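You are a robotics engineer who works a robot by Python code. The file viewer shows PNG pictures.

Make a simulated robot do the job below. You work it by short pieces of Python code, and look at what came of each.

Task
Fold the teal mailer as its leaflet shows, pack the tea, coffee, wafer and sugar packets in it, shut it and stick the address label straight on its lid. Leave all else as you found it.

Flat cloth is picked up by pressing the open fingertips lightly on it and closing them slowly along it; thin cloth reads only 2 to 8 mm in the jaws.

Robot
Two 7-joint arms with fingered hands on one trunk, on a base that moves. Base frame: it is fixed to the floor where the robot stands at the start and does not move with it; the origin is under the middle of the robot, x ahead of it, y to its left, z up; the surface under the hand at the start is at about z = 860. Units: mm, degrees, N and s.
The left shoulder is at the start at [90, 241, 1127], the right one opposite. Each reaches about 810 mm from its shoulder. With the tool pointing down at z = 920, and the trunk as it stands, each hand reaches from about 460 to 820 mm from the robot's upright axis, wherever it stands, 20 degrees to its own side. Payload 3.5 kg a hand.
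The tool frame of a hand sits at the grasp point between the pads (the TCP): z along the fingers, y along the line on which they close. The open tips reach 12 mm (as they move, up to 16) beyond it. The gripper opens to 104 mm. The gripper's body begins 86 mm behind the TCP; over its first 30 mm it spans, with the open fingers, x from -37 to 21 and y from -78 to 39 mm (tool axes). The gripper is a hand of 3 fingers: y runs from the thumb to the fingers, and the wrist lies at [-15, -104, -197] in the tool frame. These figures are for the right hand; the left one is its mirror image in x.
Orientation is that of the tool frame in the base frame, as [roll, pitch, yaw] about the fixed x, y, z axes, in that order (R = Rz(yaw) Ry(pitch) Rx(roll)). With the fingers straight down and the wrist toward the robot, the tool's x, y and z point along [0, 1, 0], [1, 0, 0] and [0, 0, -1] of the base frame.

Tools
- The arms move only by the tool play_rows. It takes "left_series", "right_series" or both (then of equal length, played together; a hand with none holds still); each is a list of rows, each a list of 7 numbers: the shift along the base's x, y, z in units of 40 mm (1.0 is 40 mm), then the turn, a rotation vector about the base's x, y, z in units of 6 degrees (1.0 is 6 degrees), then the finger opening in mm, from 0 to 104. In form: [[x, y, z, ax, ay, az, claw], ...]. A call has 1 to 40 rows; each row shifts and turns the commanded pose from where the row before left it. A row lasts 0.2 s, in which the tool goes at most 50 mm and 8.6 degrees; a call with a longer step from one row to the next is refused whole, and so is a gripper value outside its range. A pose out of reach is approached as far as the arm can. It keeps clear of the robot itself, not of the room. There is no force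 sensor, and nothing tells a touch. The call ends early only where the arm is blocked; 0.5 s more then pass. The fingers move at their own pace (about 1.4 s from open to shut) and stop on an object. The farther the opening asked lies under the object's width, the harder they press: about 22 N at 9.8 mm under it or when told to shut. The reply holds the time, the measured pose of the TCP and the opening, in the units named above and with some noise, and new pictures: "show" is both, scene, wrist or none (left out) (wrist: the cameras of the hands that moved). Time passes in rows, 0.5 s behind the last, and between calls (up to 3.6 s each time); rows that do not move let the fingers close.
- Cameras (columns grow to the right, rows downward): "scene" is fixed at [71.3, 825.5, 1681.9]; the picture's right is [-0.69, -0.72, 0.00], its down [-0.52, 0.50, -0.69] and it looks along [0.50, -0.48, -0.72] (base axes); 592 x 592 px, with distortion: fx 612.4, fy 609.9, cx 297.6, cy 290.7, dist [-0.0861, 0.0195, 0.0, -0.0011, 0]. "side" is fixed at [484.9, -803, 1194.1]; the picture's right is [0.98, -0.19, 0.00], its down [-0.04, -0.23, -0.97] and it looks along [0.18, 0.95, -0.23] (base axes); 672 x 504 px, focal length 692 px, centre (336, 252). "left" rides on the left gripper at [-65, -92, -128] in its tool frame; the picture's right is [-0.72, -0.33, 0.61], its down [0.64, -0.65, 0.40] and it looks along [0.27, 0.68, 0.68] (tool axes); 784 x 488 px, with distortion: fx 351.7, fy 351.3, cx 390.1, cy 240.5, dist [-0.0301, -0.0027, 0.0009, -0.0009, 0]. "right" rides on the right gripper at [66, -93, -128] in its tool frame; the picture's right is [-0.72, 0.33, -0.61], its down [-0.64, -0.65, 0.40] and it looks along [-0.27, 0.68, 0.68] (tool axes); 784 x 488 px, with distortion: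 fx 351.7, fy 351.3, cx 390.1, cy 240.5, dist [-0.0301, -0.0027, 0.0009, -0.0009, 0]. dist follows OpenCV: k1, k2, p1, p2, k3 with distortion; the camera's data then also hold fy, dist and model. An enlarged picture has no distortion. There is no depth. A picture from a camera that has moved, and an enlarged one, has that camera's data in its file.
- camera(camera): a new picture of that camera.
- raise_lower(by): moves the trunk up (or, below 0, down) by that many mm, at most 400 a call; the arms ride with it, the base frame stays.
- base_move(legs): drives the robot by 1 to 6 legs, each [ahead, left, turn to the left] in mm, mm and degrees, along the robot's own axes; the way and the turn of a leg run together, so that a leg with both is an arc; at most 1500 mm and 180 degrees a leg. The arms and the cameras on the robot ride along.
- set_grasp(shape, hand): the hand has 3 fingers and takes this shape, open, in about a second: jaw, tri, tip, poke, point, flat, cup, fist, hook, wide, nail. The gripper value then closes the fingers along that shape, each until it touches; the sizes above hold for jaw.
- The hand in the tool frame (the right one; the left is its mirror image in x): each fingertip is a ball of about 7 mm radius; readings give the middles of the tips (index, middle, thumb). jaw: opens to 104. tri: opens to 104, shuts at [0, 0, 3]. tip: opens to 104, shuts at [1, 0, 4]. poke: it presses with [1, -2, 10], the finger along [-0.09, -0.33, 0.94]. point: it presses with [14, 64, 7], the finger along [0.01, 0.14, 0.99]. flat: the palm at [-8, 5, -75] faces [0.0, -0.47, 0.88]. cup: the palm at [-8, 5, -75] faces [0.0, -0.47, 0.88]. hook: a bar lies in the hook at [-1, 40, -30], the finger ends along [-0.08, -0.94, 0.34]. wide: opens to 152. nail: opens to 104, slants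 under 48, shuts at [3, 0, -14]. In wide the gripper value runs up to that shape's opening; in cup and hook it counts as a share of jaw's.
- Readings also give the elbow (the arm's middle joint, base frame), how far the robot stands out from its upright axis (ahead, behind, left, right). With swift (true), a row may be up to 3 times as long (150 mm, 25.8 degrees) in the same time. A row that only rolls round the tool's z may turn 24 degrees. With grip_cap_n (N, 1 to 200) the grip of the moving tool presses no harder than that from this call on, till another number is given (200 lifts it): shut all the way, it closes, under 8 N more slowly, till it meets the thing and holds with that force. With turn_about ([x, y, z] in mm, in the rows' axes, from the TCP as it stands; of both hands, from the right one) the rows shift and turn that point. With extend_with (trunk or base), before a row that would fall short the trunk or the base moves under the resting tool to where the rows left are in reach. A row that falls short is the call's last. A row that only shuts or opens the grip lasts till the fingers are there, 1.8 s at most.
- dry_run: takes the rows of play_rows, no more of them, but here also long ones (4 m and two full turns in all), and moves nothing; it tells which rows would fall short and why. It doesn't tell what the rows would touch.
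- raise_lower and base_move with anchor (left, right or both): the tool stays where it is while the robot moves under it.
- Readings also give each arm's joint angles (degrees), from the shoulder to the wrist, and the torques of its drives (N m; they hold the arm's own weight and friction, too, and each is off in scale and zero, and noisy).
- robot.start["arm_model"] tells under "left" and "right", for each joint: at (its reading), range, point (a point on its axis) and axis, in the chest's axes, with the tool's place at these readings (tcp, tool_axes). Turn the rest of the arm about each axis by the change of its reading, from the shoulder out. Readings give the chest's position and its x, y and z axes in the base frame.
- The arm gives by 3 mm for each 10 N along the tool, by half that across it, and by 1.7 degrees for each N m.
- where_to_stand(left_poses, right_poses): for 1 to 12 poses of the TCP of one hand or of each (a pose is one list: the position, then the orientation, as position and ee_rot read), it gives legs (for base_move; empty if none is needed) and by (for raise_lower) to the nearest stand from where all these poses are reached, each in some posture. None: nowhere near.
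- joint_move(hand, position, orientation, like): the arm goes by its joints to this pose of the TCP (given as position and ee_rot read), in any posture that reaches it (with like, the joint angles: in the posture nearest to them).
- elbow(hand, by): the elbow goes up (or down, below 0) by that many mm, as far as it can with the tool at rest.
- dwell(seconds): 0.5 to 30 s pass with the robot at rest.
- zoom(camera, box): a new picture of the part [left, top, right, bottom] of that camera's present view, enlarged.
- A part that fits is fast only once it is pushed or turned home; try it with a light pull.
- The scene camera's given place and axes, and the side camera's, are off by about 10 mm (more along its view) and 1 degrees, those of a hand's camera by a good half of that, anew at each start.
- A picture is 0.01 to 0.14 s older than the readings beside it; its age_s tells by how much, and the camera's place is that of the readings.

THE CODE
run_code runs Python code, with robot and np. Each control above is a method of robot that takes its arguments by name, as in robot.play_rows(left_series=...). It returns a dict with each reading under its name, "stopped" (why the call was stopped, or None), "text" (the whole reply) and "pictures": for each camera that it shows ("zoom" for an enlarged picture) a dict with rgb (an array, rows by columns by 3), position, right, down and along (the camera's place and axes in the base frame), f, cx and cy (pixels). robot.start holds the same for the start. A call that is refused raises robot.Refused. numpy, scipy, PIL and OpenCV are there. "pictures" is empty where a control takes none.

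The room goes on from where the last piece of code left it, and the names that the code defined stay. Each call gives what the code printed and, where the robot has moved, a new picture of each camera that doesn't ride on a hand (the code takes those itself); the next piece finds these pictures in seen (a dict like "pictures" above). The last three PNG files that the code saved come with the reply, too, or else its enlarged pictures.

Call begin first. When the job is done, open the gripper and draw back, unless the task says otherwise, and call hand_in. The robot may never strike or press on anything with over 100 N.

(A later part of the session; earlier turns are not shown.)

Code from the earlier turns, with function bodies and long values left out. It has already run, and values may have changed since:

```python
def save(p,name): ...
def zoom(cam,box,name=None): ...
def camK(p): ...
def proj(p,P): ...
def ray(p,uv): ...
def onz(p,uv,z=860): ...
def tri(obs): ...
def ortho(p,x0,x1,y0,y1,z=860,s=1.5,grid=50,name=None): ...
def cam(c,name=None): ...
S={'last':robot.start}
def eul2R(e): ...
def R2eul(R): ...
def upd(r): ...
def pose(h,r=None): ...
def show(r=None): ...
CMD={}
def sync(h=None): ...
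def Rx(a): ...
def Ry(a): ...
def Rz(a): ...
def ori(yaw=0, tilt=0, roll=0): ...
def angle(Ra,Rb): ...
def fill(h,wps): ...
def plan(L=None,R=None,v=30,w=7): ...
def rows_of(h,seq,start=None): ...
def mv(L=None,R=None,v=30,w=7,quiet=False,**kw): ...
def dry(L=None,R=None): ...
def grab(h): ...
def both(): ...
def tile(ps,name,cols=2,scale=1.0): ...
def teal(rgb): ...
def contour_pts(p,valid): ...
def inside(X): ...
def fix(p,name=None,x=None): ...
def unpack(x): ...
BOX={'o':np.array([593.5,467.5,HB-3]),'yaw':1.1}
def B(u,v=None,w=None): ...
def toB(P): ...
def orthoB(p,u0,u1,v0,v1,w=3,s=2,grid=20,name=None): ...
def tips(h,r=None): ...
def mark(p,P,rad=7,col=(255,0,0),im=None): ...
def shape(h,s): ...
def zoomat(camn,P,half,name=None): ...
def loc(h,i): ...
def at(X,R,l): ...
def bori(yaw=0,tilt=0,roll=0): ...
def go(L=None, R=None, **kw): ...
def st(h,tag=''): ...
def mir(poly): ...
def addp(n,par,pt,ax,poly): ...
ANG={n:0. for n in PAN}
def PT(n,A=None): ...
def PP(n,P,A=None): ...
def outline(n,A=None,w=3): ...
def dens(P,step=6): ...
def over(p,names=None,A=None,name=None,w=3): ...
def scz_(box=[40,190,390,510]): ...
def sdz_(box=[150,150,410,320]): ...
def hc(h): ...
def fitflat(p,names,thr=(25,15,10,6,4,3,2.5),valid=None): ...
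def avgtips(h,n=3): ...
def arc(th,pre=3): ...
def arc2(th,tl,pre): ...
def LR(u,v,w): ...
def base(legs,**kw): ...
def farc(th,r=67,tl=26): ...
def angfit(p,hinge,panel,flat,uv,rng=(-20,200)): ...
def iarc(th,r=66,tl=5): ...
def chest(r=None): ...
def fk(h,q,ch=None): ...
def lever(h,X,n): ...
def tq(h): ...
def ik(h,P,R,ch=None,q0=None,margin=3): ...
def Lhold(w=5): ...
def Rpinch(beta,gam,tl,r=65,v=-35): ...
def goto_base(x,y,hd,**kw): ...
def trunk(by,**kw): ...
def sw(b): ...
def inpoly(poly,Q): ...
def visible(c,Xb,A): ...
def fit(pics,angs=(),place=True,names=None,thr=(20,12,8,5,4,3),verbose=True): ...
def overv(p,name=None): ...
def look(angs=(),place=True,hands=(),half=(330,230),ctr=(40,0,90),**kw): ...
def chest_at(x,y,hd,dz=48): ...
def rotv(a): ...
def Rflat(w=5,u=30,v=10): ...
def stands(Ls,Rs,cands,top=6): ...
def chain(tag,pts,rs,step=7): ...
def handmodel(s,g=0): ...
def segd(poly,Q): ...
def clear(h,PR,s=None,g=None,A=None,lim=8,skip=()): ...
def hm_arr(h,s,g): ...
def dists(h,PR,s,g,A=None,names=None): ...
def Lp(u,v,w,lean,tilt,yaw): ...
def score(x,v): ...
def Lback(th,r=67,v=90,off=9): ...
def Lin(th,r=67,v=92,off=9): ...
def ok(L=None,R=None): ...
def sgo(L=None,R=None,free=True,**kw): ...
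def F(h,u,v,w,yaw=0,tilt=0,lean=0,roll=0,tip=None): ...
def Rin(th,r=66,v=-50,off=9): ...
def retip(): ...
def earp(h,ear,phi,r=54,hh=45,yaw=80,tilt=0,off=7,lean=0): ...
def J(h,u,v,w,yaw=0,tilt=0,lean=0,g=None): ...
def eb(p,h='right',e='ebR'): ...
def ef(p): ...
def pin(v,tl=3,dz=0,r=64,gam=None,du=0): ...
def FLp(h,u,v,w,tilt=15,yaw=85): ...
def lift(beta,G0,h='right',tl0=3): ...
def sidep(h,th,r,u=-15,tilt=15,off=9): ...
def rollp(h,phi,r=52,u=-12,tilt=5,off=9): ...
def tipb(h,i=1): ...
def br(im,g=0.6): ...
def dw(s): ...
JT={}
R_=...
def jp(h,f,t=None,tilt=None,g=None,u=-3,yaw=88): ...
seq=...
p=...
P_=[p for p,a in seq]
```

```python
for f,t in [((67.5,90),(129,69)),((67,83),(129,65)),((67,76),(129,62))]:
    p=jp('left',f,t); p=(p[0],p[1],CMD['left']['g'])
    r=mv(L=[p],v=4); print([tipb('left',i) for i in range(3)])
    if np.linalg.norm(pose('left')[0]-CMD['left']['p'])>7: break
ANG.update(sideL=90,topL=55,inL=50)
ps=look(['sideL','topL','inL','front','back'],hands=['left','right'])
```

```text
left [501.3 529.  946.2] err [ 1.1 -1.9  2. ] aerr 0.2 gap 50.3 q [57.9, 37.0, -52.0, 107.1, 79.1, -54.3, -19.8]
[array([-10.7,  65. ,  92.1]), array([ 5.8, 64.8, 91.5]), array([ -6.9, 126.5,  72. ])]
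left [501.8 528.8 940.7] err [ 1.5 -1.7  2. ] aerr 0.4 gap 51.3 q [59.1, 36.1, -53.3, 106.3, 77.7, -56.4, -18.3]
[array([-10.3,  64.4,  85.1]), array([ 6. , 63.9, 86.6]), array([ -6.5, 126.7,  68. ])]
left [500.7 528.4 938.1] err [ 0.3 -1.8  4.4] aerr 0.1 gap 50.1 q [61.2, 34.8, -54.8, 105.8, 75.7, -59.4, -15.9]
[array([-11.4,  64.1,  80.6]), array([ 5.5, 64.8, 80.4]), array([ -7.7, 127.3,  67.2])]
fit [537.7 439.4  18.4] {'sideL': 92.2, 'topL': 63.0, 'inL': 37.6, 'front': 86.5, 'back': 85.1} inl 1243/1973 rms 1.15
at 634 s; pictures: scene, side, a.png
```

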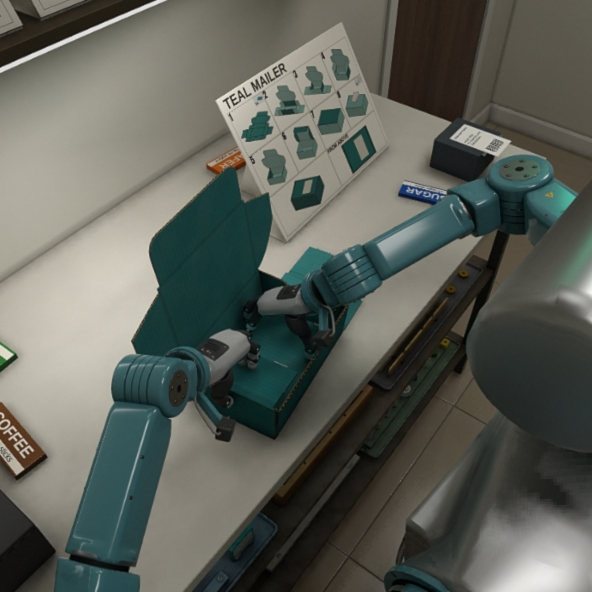

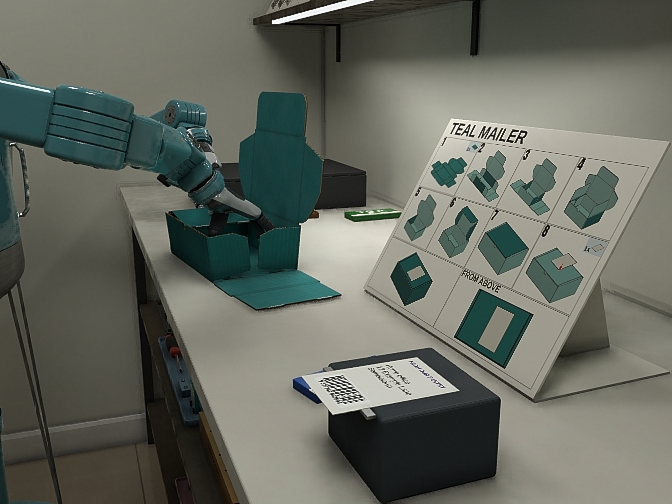

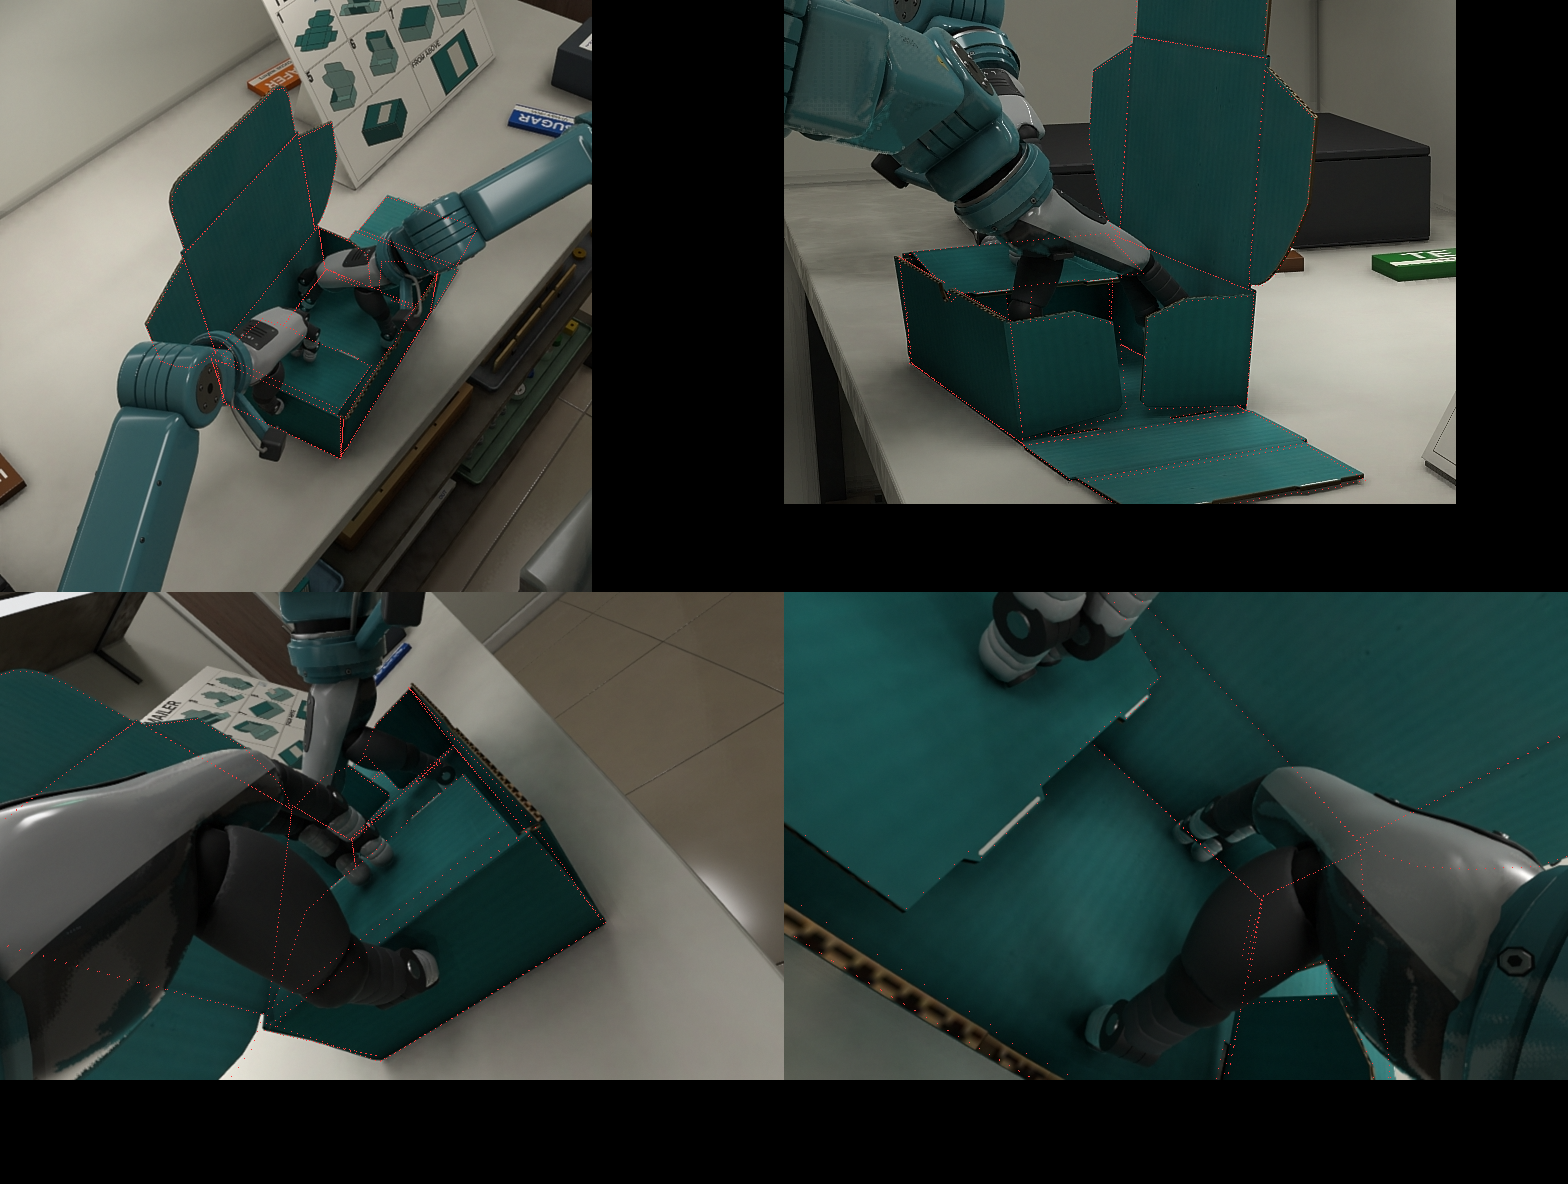

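```python
def stepj(h,f,t,g=None,lim=8):
    p=jp(h,f,t)
    if g=='keep' or abs(p[2]-CMD[h]['g'])<3: p=(p[0],p[1],CMD[h]['g'])
    else:
        pass
    r=mv(**{h[0].upper():[p]},v=50,w=8,quiet=True)
    e=pose(h)[0]-CMD[h]['p']; print(f,'err',np.round(Rz(BOX['yaw']).T@e,1),'g',round(p[2],1),r[h+'_finger_gap'],[tipb(h,i).tolist() for i in range(3)])
    return np.linalg.norm(e)<lim and not r['stopped']
for f,t in [((67.5,71),(128.5,60)),((69,66),(128.5,57)),((71,61),(128,54)),((73.5,56.5),(128,52))]:
    if not stepj('left',f,t): break
ANG.update(topL=68,inL=60)
ps=look(['sideL','topL','inL','front','back'],hands=['left','right'])
```

```text
(67.5, 71) err [-0.1 -2.   3. ] g 47.0 44.5 [[-12.1, 67.1, 73.9], [5.7, 64.4, 74.3], [-7.5, 123.9, 63.7]]
(69, 66) err [-1.2 -2.2  6. ] g 47.0 47.9 [[-13.0, 65.2, 73.0], [4.2, 67.0, 72.1], [-8.9, 127.1, 63.2]]
(71, 61) err [ 0.5 -1.8  4.1] g 42.4 42.4 [[-10.9, 69.7, 65.1], [5.7, 68.9, 64.9], [-6.8, 124.2, 58.4]]
(73.5, 56.5) err [ 0.2 -0.6  3.2] g 42.4 43.1 [[-11.1, 71.3, 59.8], [5.4, 71.3, 59.6], [-7.2, 128.4, 55.5]]
fit [537.7 440.4  18.3] {'sideL': 90.7, 'topL': 75.7, 'inL': 53.0, 'front': 88.0, 'back': 86.7} inl 1222/1946 rms 1.00
at 643 s; pictures: scene, side, a.png
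```

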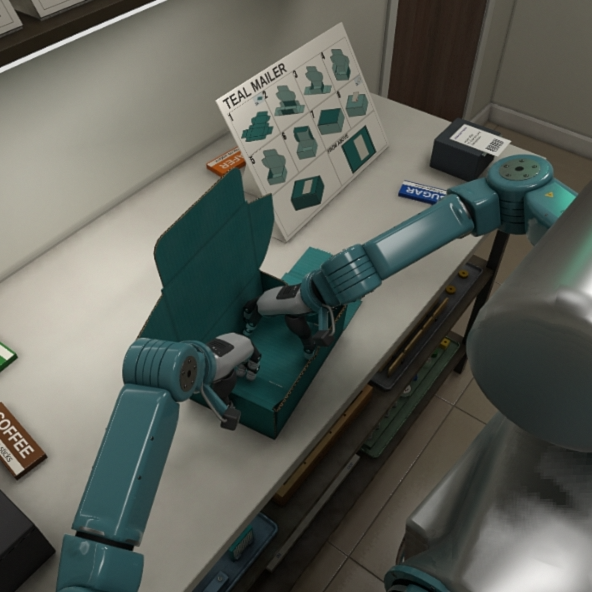

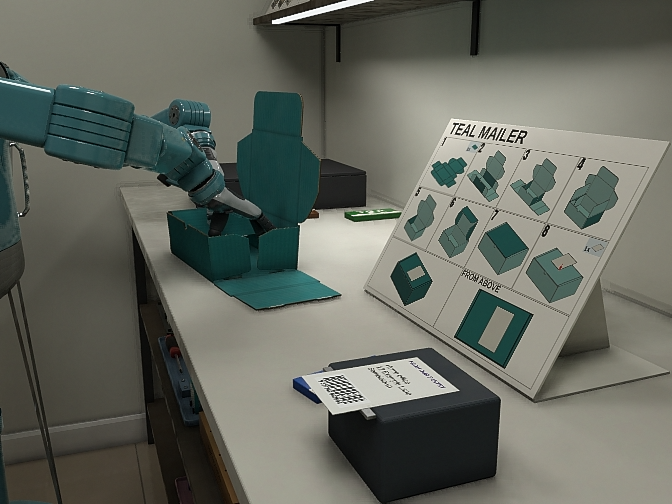

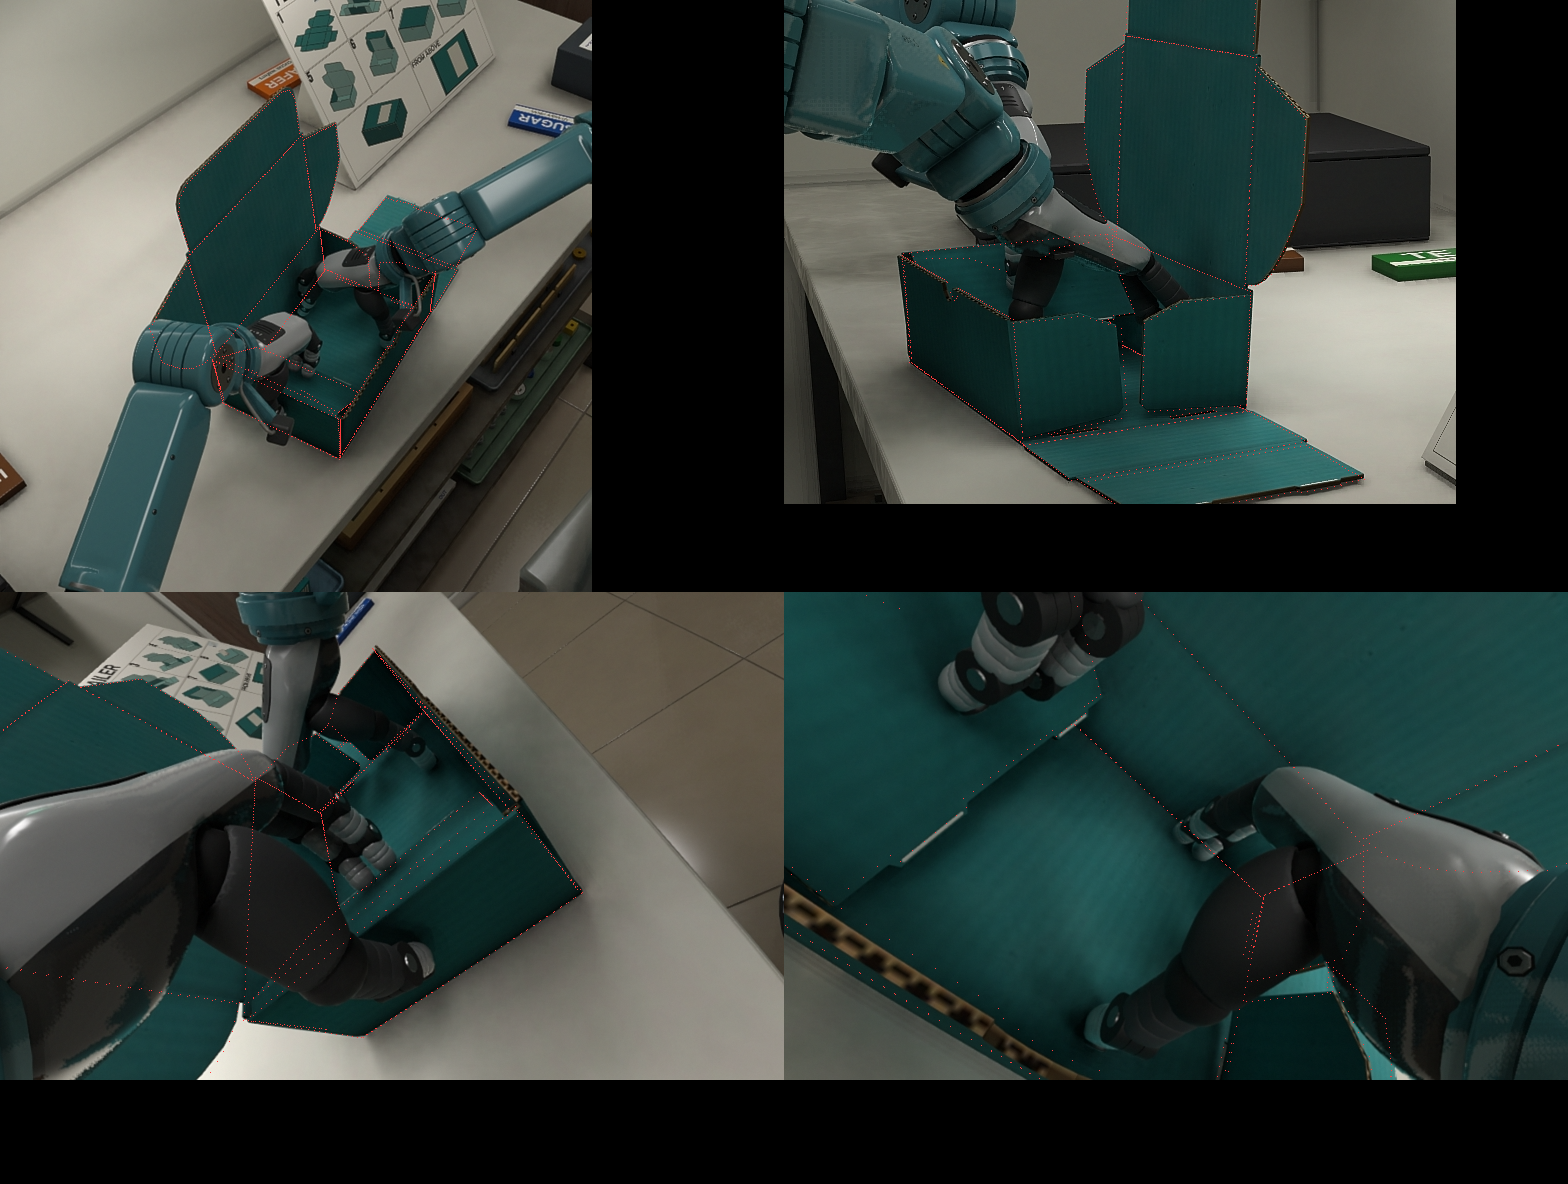

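```python
for f,t in [((77,52),(128,49)),((81,48),(127.5,46)),((85,45),(127.5,44)),((89,42),(127.5,42)),((93,40),(127,40))]:
    if not stepj('left',f,t): break
ANG.update(topL=82,inL=80,efL=93,ebL=93)
ps=look(['sideL','topL','inL','front','back'],hands=['left','right'])
```

```text
(77, 52) err [-0.8 -0.8  1.7] g 36.1 38.3 [[-11.8, 75.1, 53.5], [5.1, 74.4, 53.2], [-7.9, 125.8, 52.6]]
(81, 48) err [-0.6 -1.8  3.8] g 31.5 30.6 [[-12.4, 79.2, 51.4], [4.8, 80.4, 51.7], [-7.4, 123.8, 50.5]]
(85, 45) err [-0.3 -1.   3.2] g 27.5 28.8 [[-11.9, 85.7, 48.8], [5.0, 84.1, 49.0], [-7.2, 124.3, 48.9]]
(89, 42) err [-0.2 -0.6  3.9] g 23.5 23.7 [[-10.1, 89.0, 46.8], [5.1, 89.4, 46.4], [-6.1, 123.7, 47.2]]
(93, 40) err [-0.6 -2.2  2.3] g 19.0 23.2 [[-12.4, 91.3, 43.4], [4.5, 90.5, 42.8], [-6.9, 121.9, 44.2]]
fit [537.9 440.3  18.3] {'sideL': 90.8, 'topL': 86.0, 'inL': 72.8, 'front': 88.4, 'back': 87.4} inl 1204/1807 rms 1.15
at 653 s; pictures: scene, side, a.png
```

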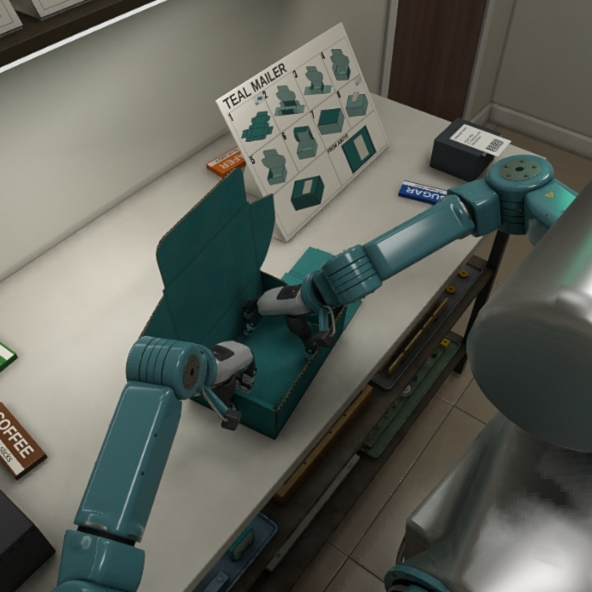

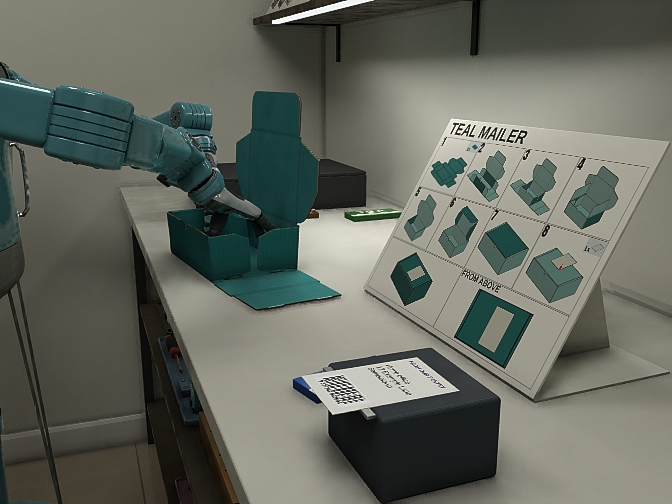

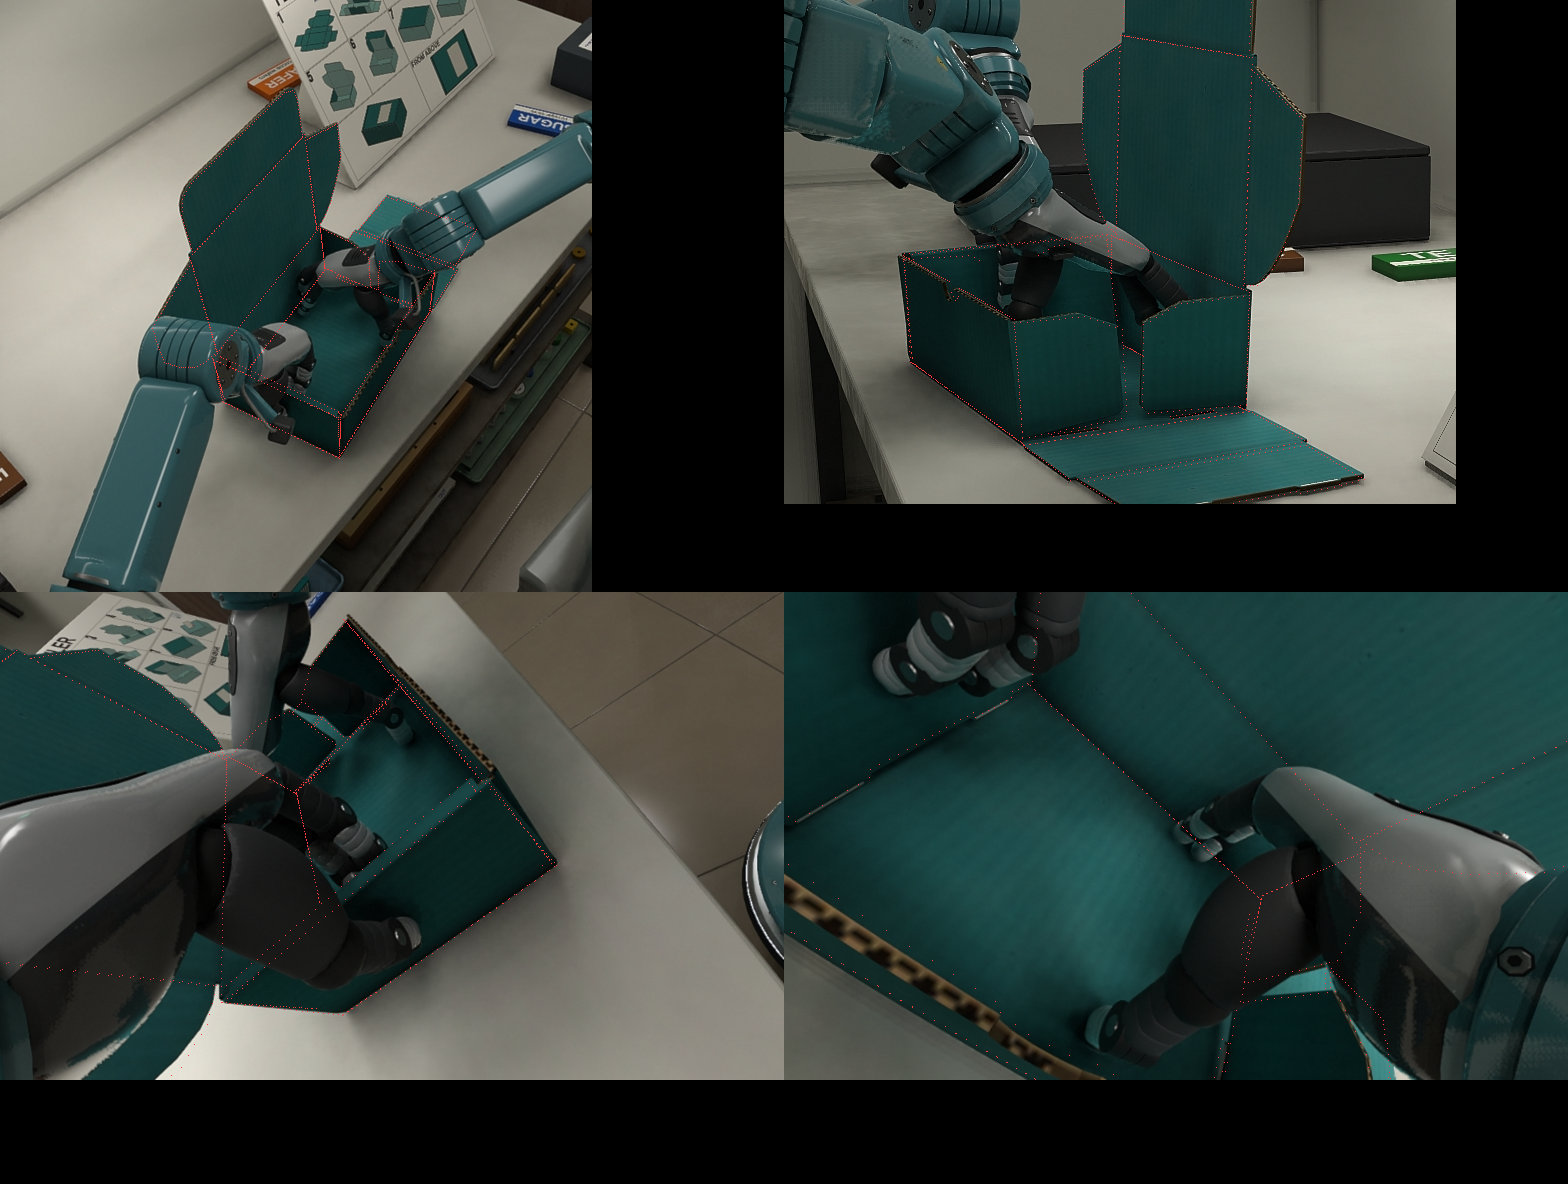

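```python
for f,t in [((97,39),(127,39)),((101,38),(127,38)),((104.5,38),(126.5,38)),((107,38),(124,38))]:
    if not stepj('left',f,t): break
dw(0.8); print(S['last']['left_finger_gap'])
ANG.update(topL=90,inL=88)
ps=look(['sideL','topL','inL','front','back'],hands=['left','right'])
p=fix(zoom('right',[0,0,300,260]),'right'); tile([br(p['rgb']),br(overv(p))],'b.png')
```

```text
(97, 39) err [-0.6 -1.9  5.2] g 15.0 21.0 [[-10.8, 92.9, 45.3], [4.6, 92.8, 44.8], [-6.8, 124.2, 46.0]]
(101, 38) err [-2.1 -3.2  5. ] g 11.0 18.4 [[-14.0, 95.1, 42.9], [3.2, 93.5, 43.7], [-8.7, 123.5, 44.3]]
(104.5, 38) err [-2.5 -4.4  5. ] g 7.0 18.8 [[-12.4, 94.1, 44.5], [2.8, 93.8, 43.8], [-9.0, 123.8, 44.3]]
(107, 38) err [-2.6 -4.4  4.9] g 2.0 18.8 [[-12.4, 94.1, 44.4], [2.8, 93.8, 43.7], [-9.0, 123.8, 44.2]]
18.8
fit [538.6 440.   18.1] {'sideL': 91.9, 'topL': 85.4, 'inL': 91.7, 'front': 87.7, 'back': 87.6} inl 1138/1860 rms 1.19
at 665 s; pictures: scene, side, a.png, b.png
```

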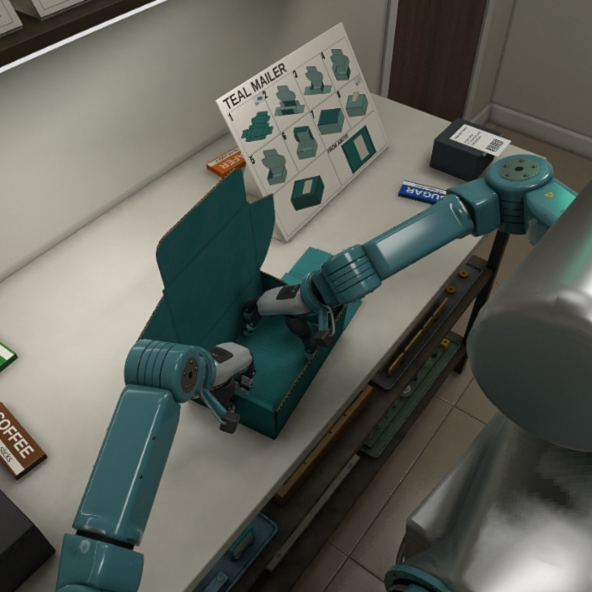

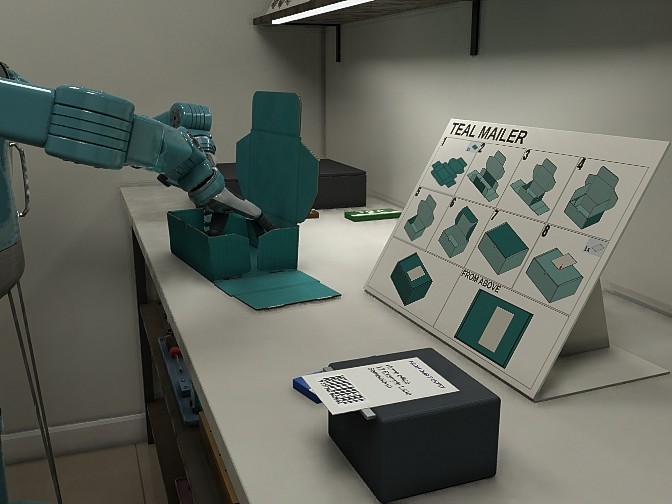

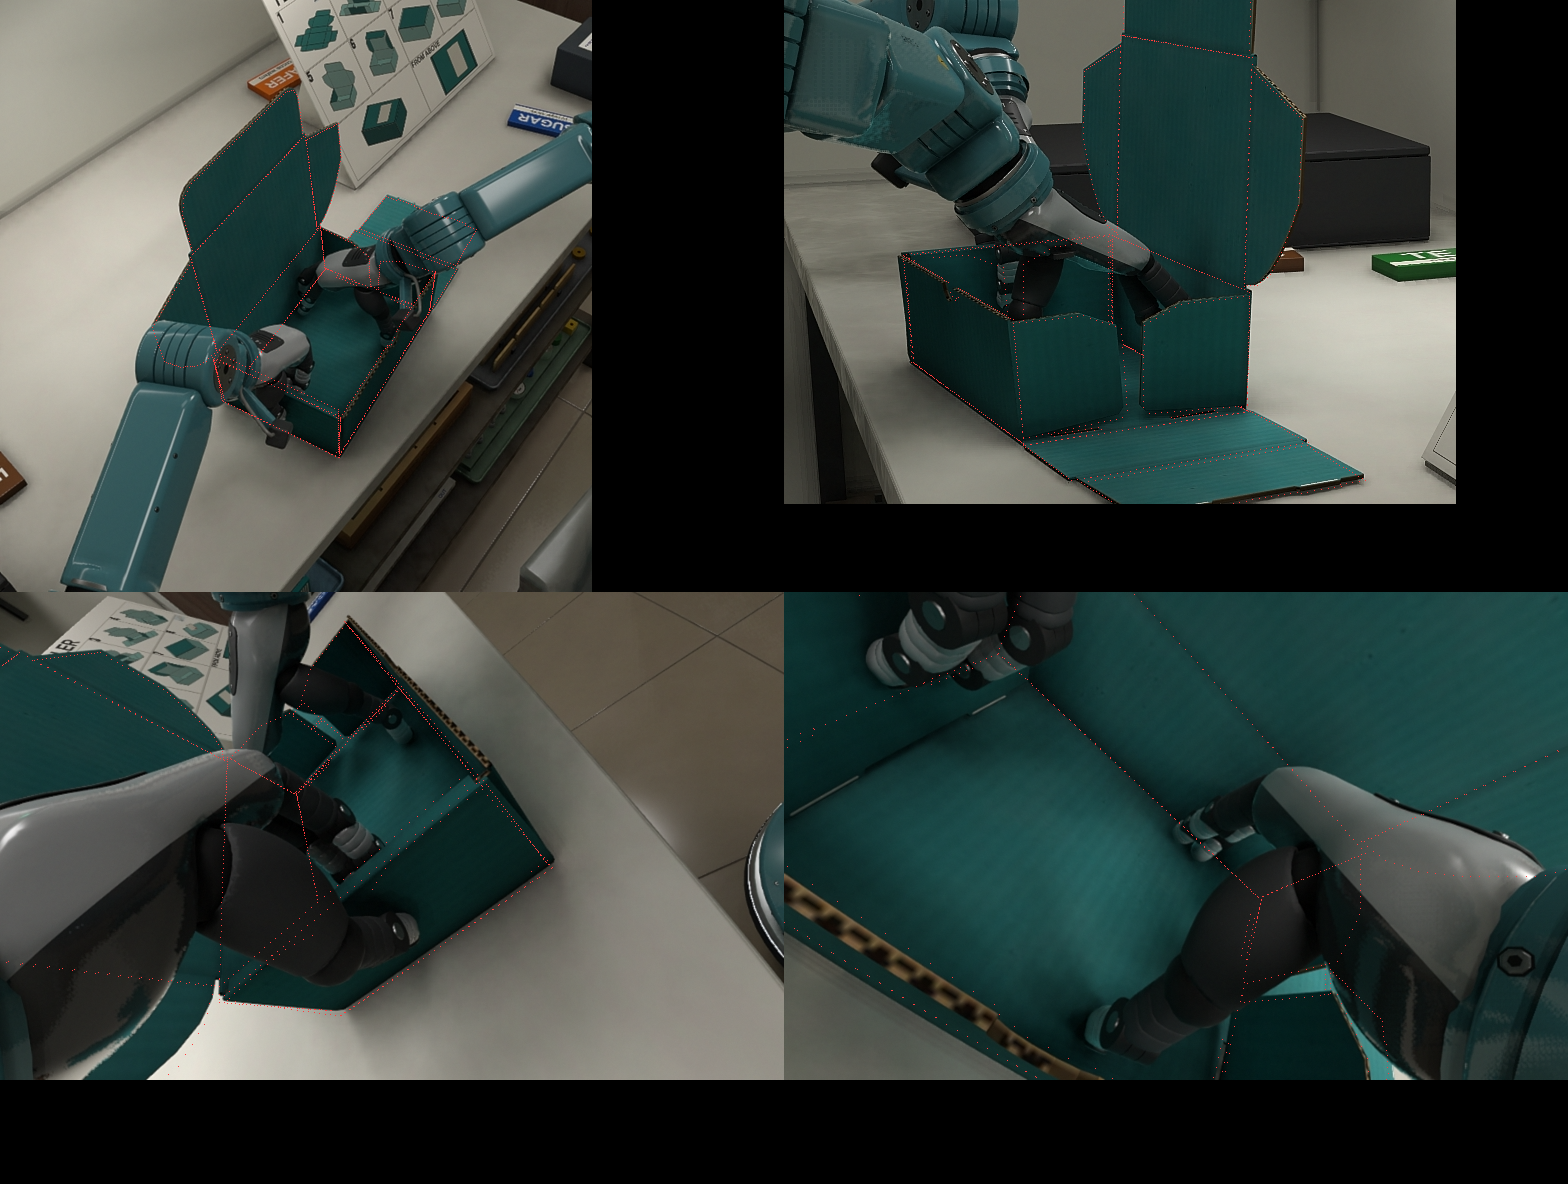

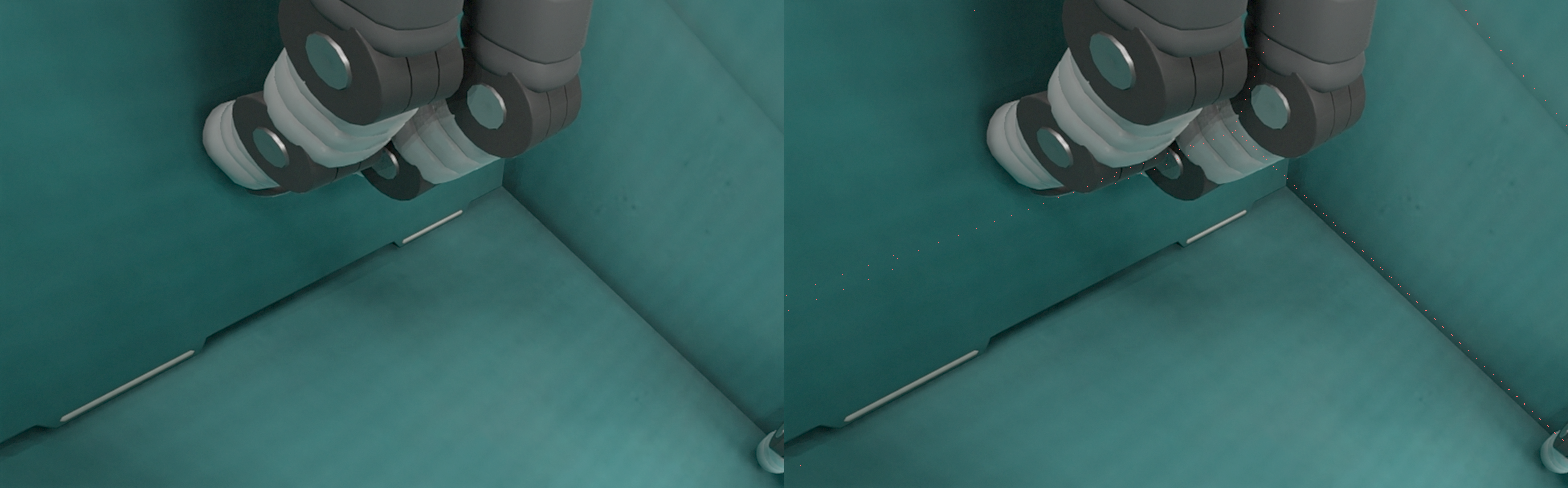

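```python
def stepp(h,v,w,tilt,g,u=-6,yaw=88,**kw):
    sg=1 if h=='left' else -1
    r=mv(**{h[0].upper():[(B(u,sg*v,w),bori(-sg*yaw,tilt),g)]},v=5,w=3,quiet=True,**kw)
    e=pose(h)[0]-CMD[h]['p']; print((v,w,tilt,g),'err',np.round(Rz(BOX['yaw']).T@e,1),'aerr %.1f'%angle(pose(h)[1],CMD[h]['R']),r[h+'_finger_gap'],[tipb(h,i).tolist() for i in range(3)])
    return r
print(toB(CMD['left']['p']),toB(pose('left')[0]))
stepp('left',113,47,0,2)
stepp('left',113,50,4,2)
stepp('left',113,51,8,2)
p=fix(zoom('right',[0,0,300,260]),'right'); q=hc('left'); tile([br(p['rgb']),br(q['rgb'])],'b.png')
```

```text
[ -6.6 115.4  41.7] [ -9.2 110.9  46.7]
(113, 47, 0, 2) err [-1.3 -1.6  2. ] aerr 0.3 18.5 [[-12.1, 96.5, 46.6], [3.9, 94.7, 45.9], [-8.0, 124.7, 46.7]]
(113, 50, 4, 2) err [-0.7 -0.4  1.9] aerr 0.3 18.0 [[-12.8, 97.9, 50.2], [5.6, 96.7, 50.1], [-6.5, 125.0, 48.0]]
(113, 51, 8, 2) err [-0.6 -1.2  1.1] aerr 0.4 15.5 [[-12.9, 98.4, 50.3], [4.5, 97.5, 51.5], [-6.4, 123.8, 47.3]]
at 672 s; pictures: scene, side, b.png
```

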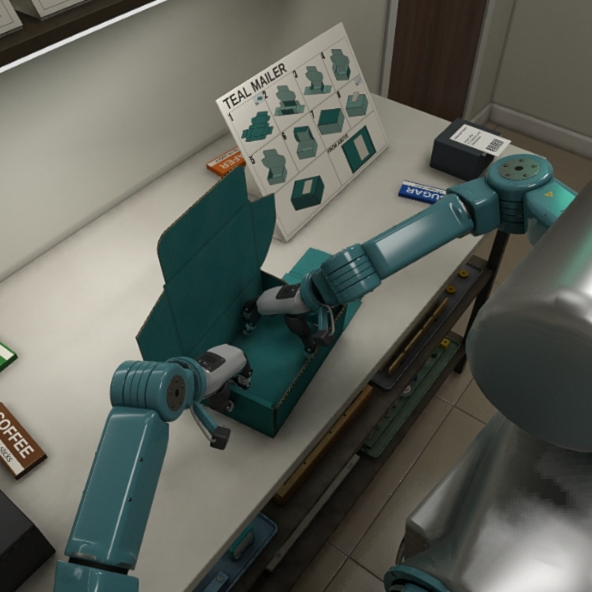

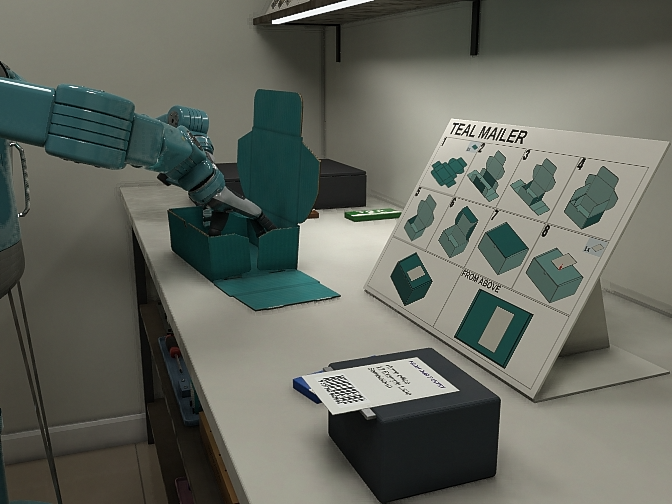

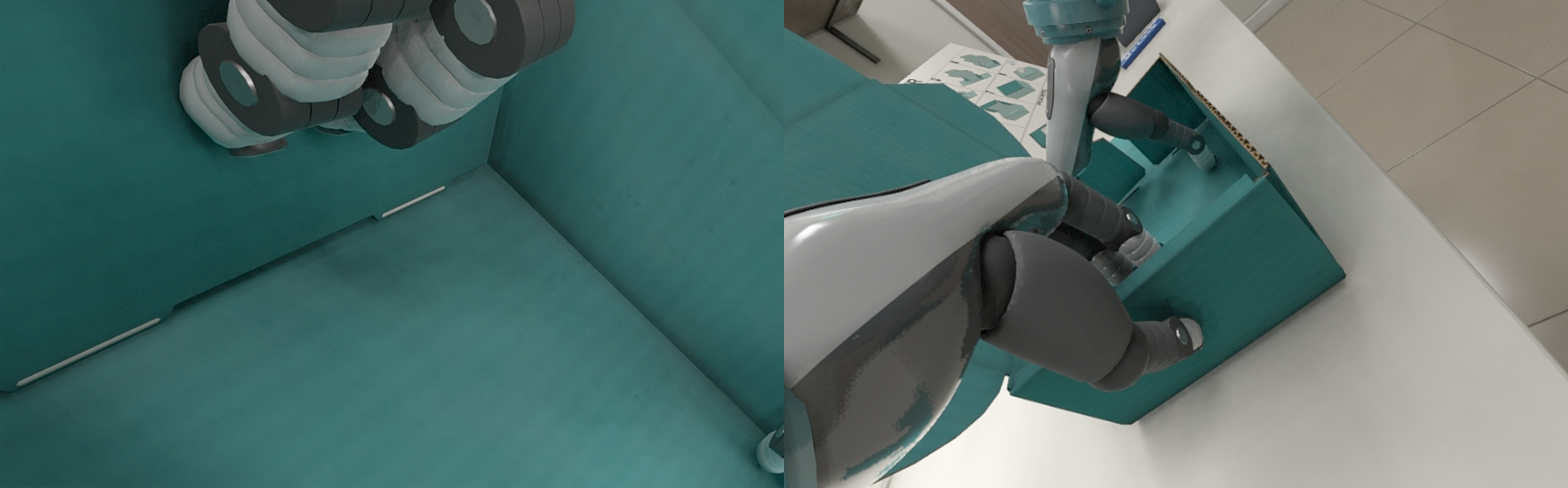

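```python
print(toB(onz(p,[90,357],864)),toB(onz(p,[412,205],864)))
stepp('left',113,49,12,2)
stepp('left',113,48,12,0,grip_cap_n=32)
dw(1.0); print(S['last']['left_finger_gap'])
p=fix(zoom('right',[0,0,300,260]),'right'); q=hc('left'); tile([br(p['rgb']),br(q['rgb'])],'b.png')
```

```text
[[-40.9  96.8   3. ]] [[43.4 96.6  3. ]]
(113, 49, 12, 2) err [ 0.  -0.5  2.7] aerr 0.2 11.7 [[-11.1, 102.0, 50.6], [5.8, 101.5, 50.9], [-7.0, 123.8, 47.3]]
(113, 48, 12, 0) err [-0.8 -1.4  2.6] aerr 0.2 11.5 [[-11.7, 103.0, 51.7], [4.8, 101.1, 51.0], [-7.8, 122.9, 46.2]]
10.7
at 679 s; pictures: scene, side, b.png
```

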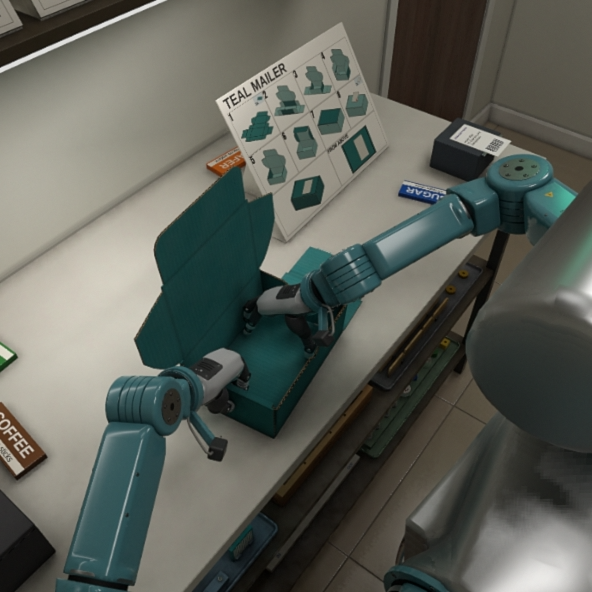

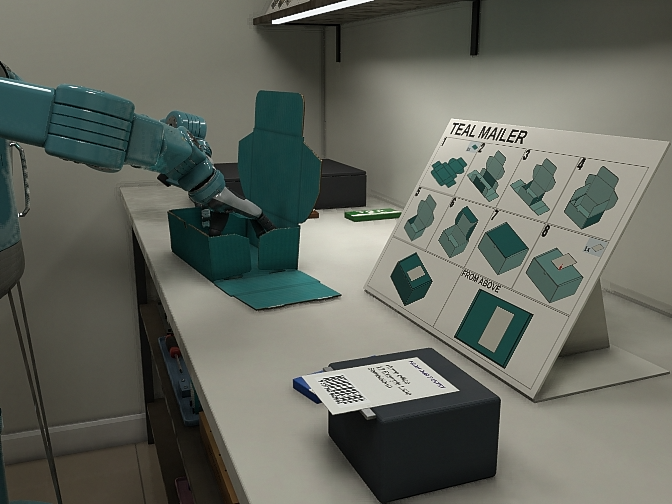

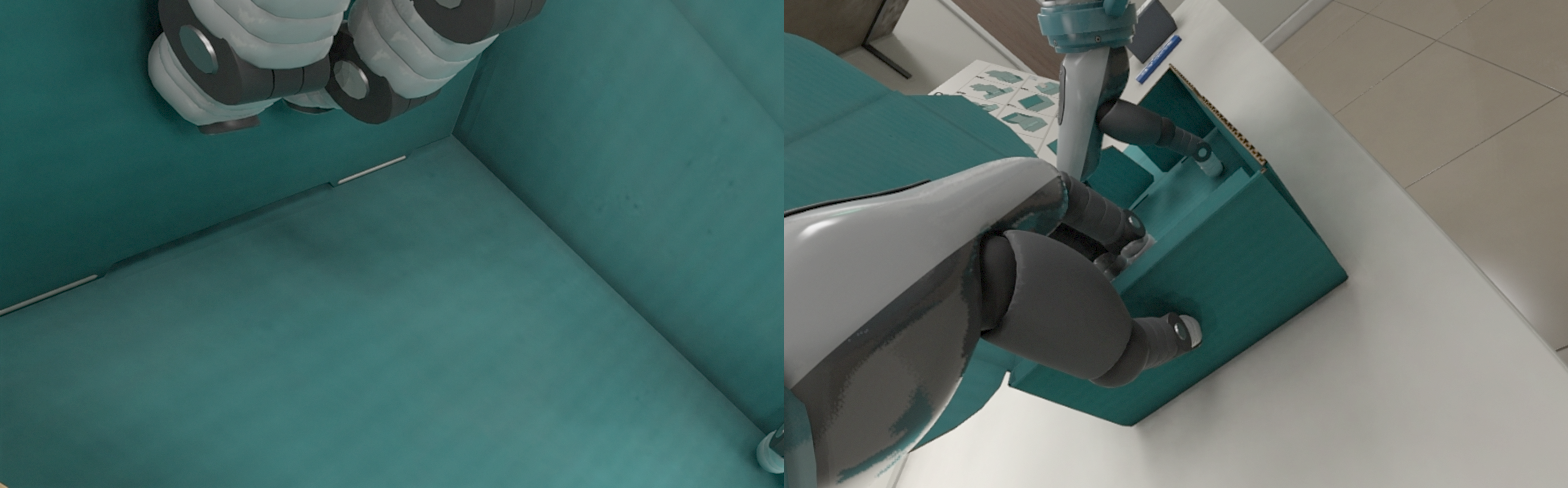

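```python
print(toB(onz(p,[50,296],864)),toB(onz(p,[372,171],864)))
p1=fix(zoom('right',[0,60,110,150]),'right'); p2=fix(zoom('right',[130,20,240,110]),'right')
tile([br(p1['rgb']),br(p2['rgb'])],'b.png')
```

```text
[[-35.7 106.9   3. ]] [[ 42.5 106.6   3. ]]
at 682 s; pictures: b.png
```

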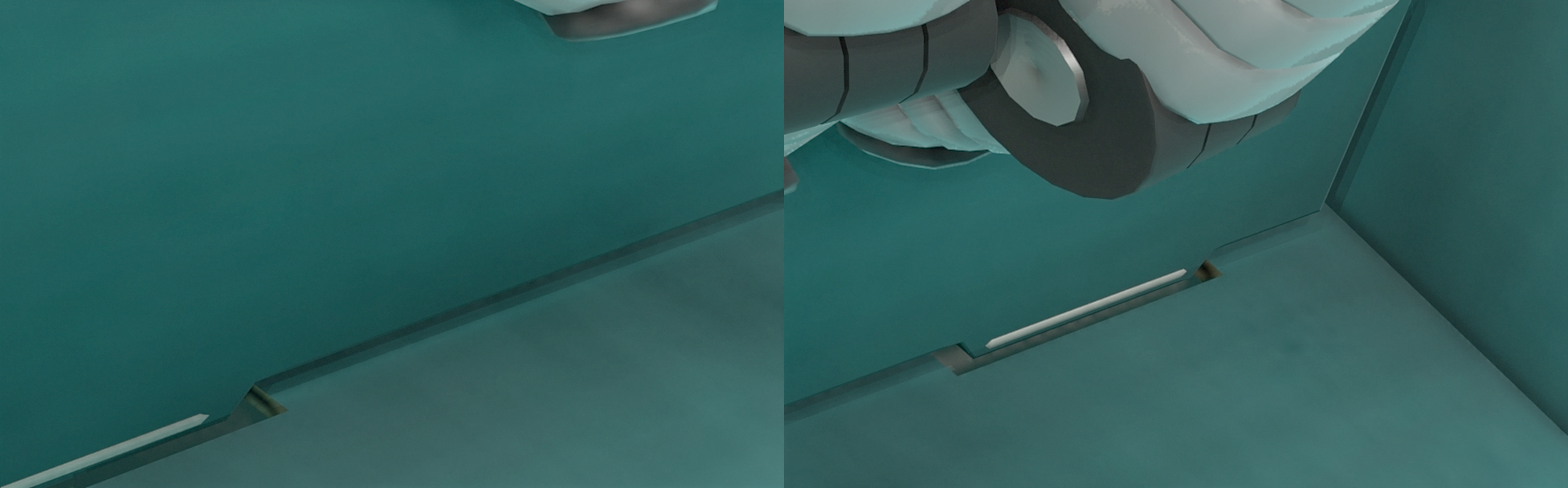

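```python
stepp('left',113,47,6,0)
stepp('left',113,46,0,0)
stepp('left',113,45,-3,0)
p1=fix(zoom('right',[0,60,110,150]),'right'); p2=fix(zoom('right',[130,20,240,110]),'right')
tile([br(p1['rgb']),br(p2['rgb'])],'b.png')
```

```text
(113, 47, 6, 0) err [-0.4  0.1  2. ] aerr 0.3 10.8 [[-12.5, 103.4, 47.4], [5.1, 103.7, 48.2], [-6.4, 122.8, 46.2]]
(113, 46, 0, 0) err [ 0.4 -1.1  1.8] aerr 0.2 10.8 [[-11.7, 102.5, 45.2], [5.9, 102.6, 46.0], [-5.5, 121.9, 46.1]]
(113, 45, -3, 0) err [ 0.1 -1.5  2.5] aerr 0.2 10.5 [[-12.0, 102.2, 44.5], [5.7, 102.4, 45.2], [-5.9, 121.6, 46.3]]
at 689 s; pictures: scene, side, b.png
```

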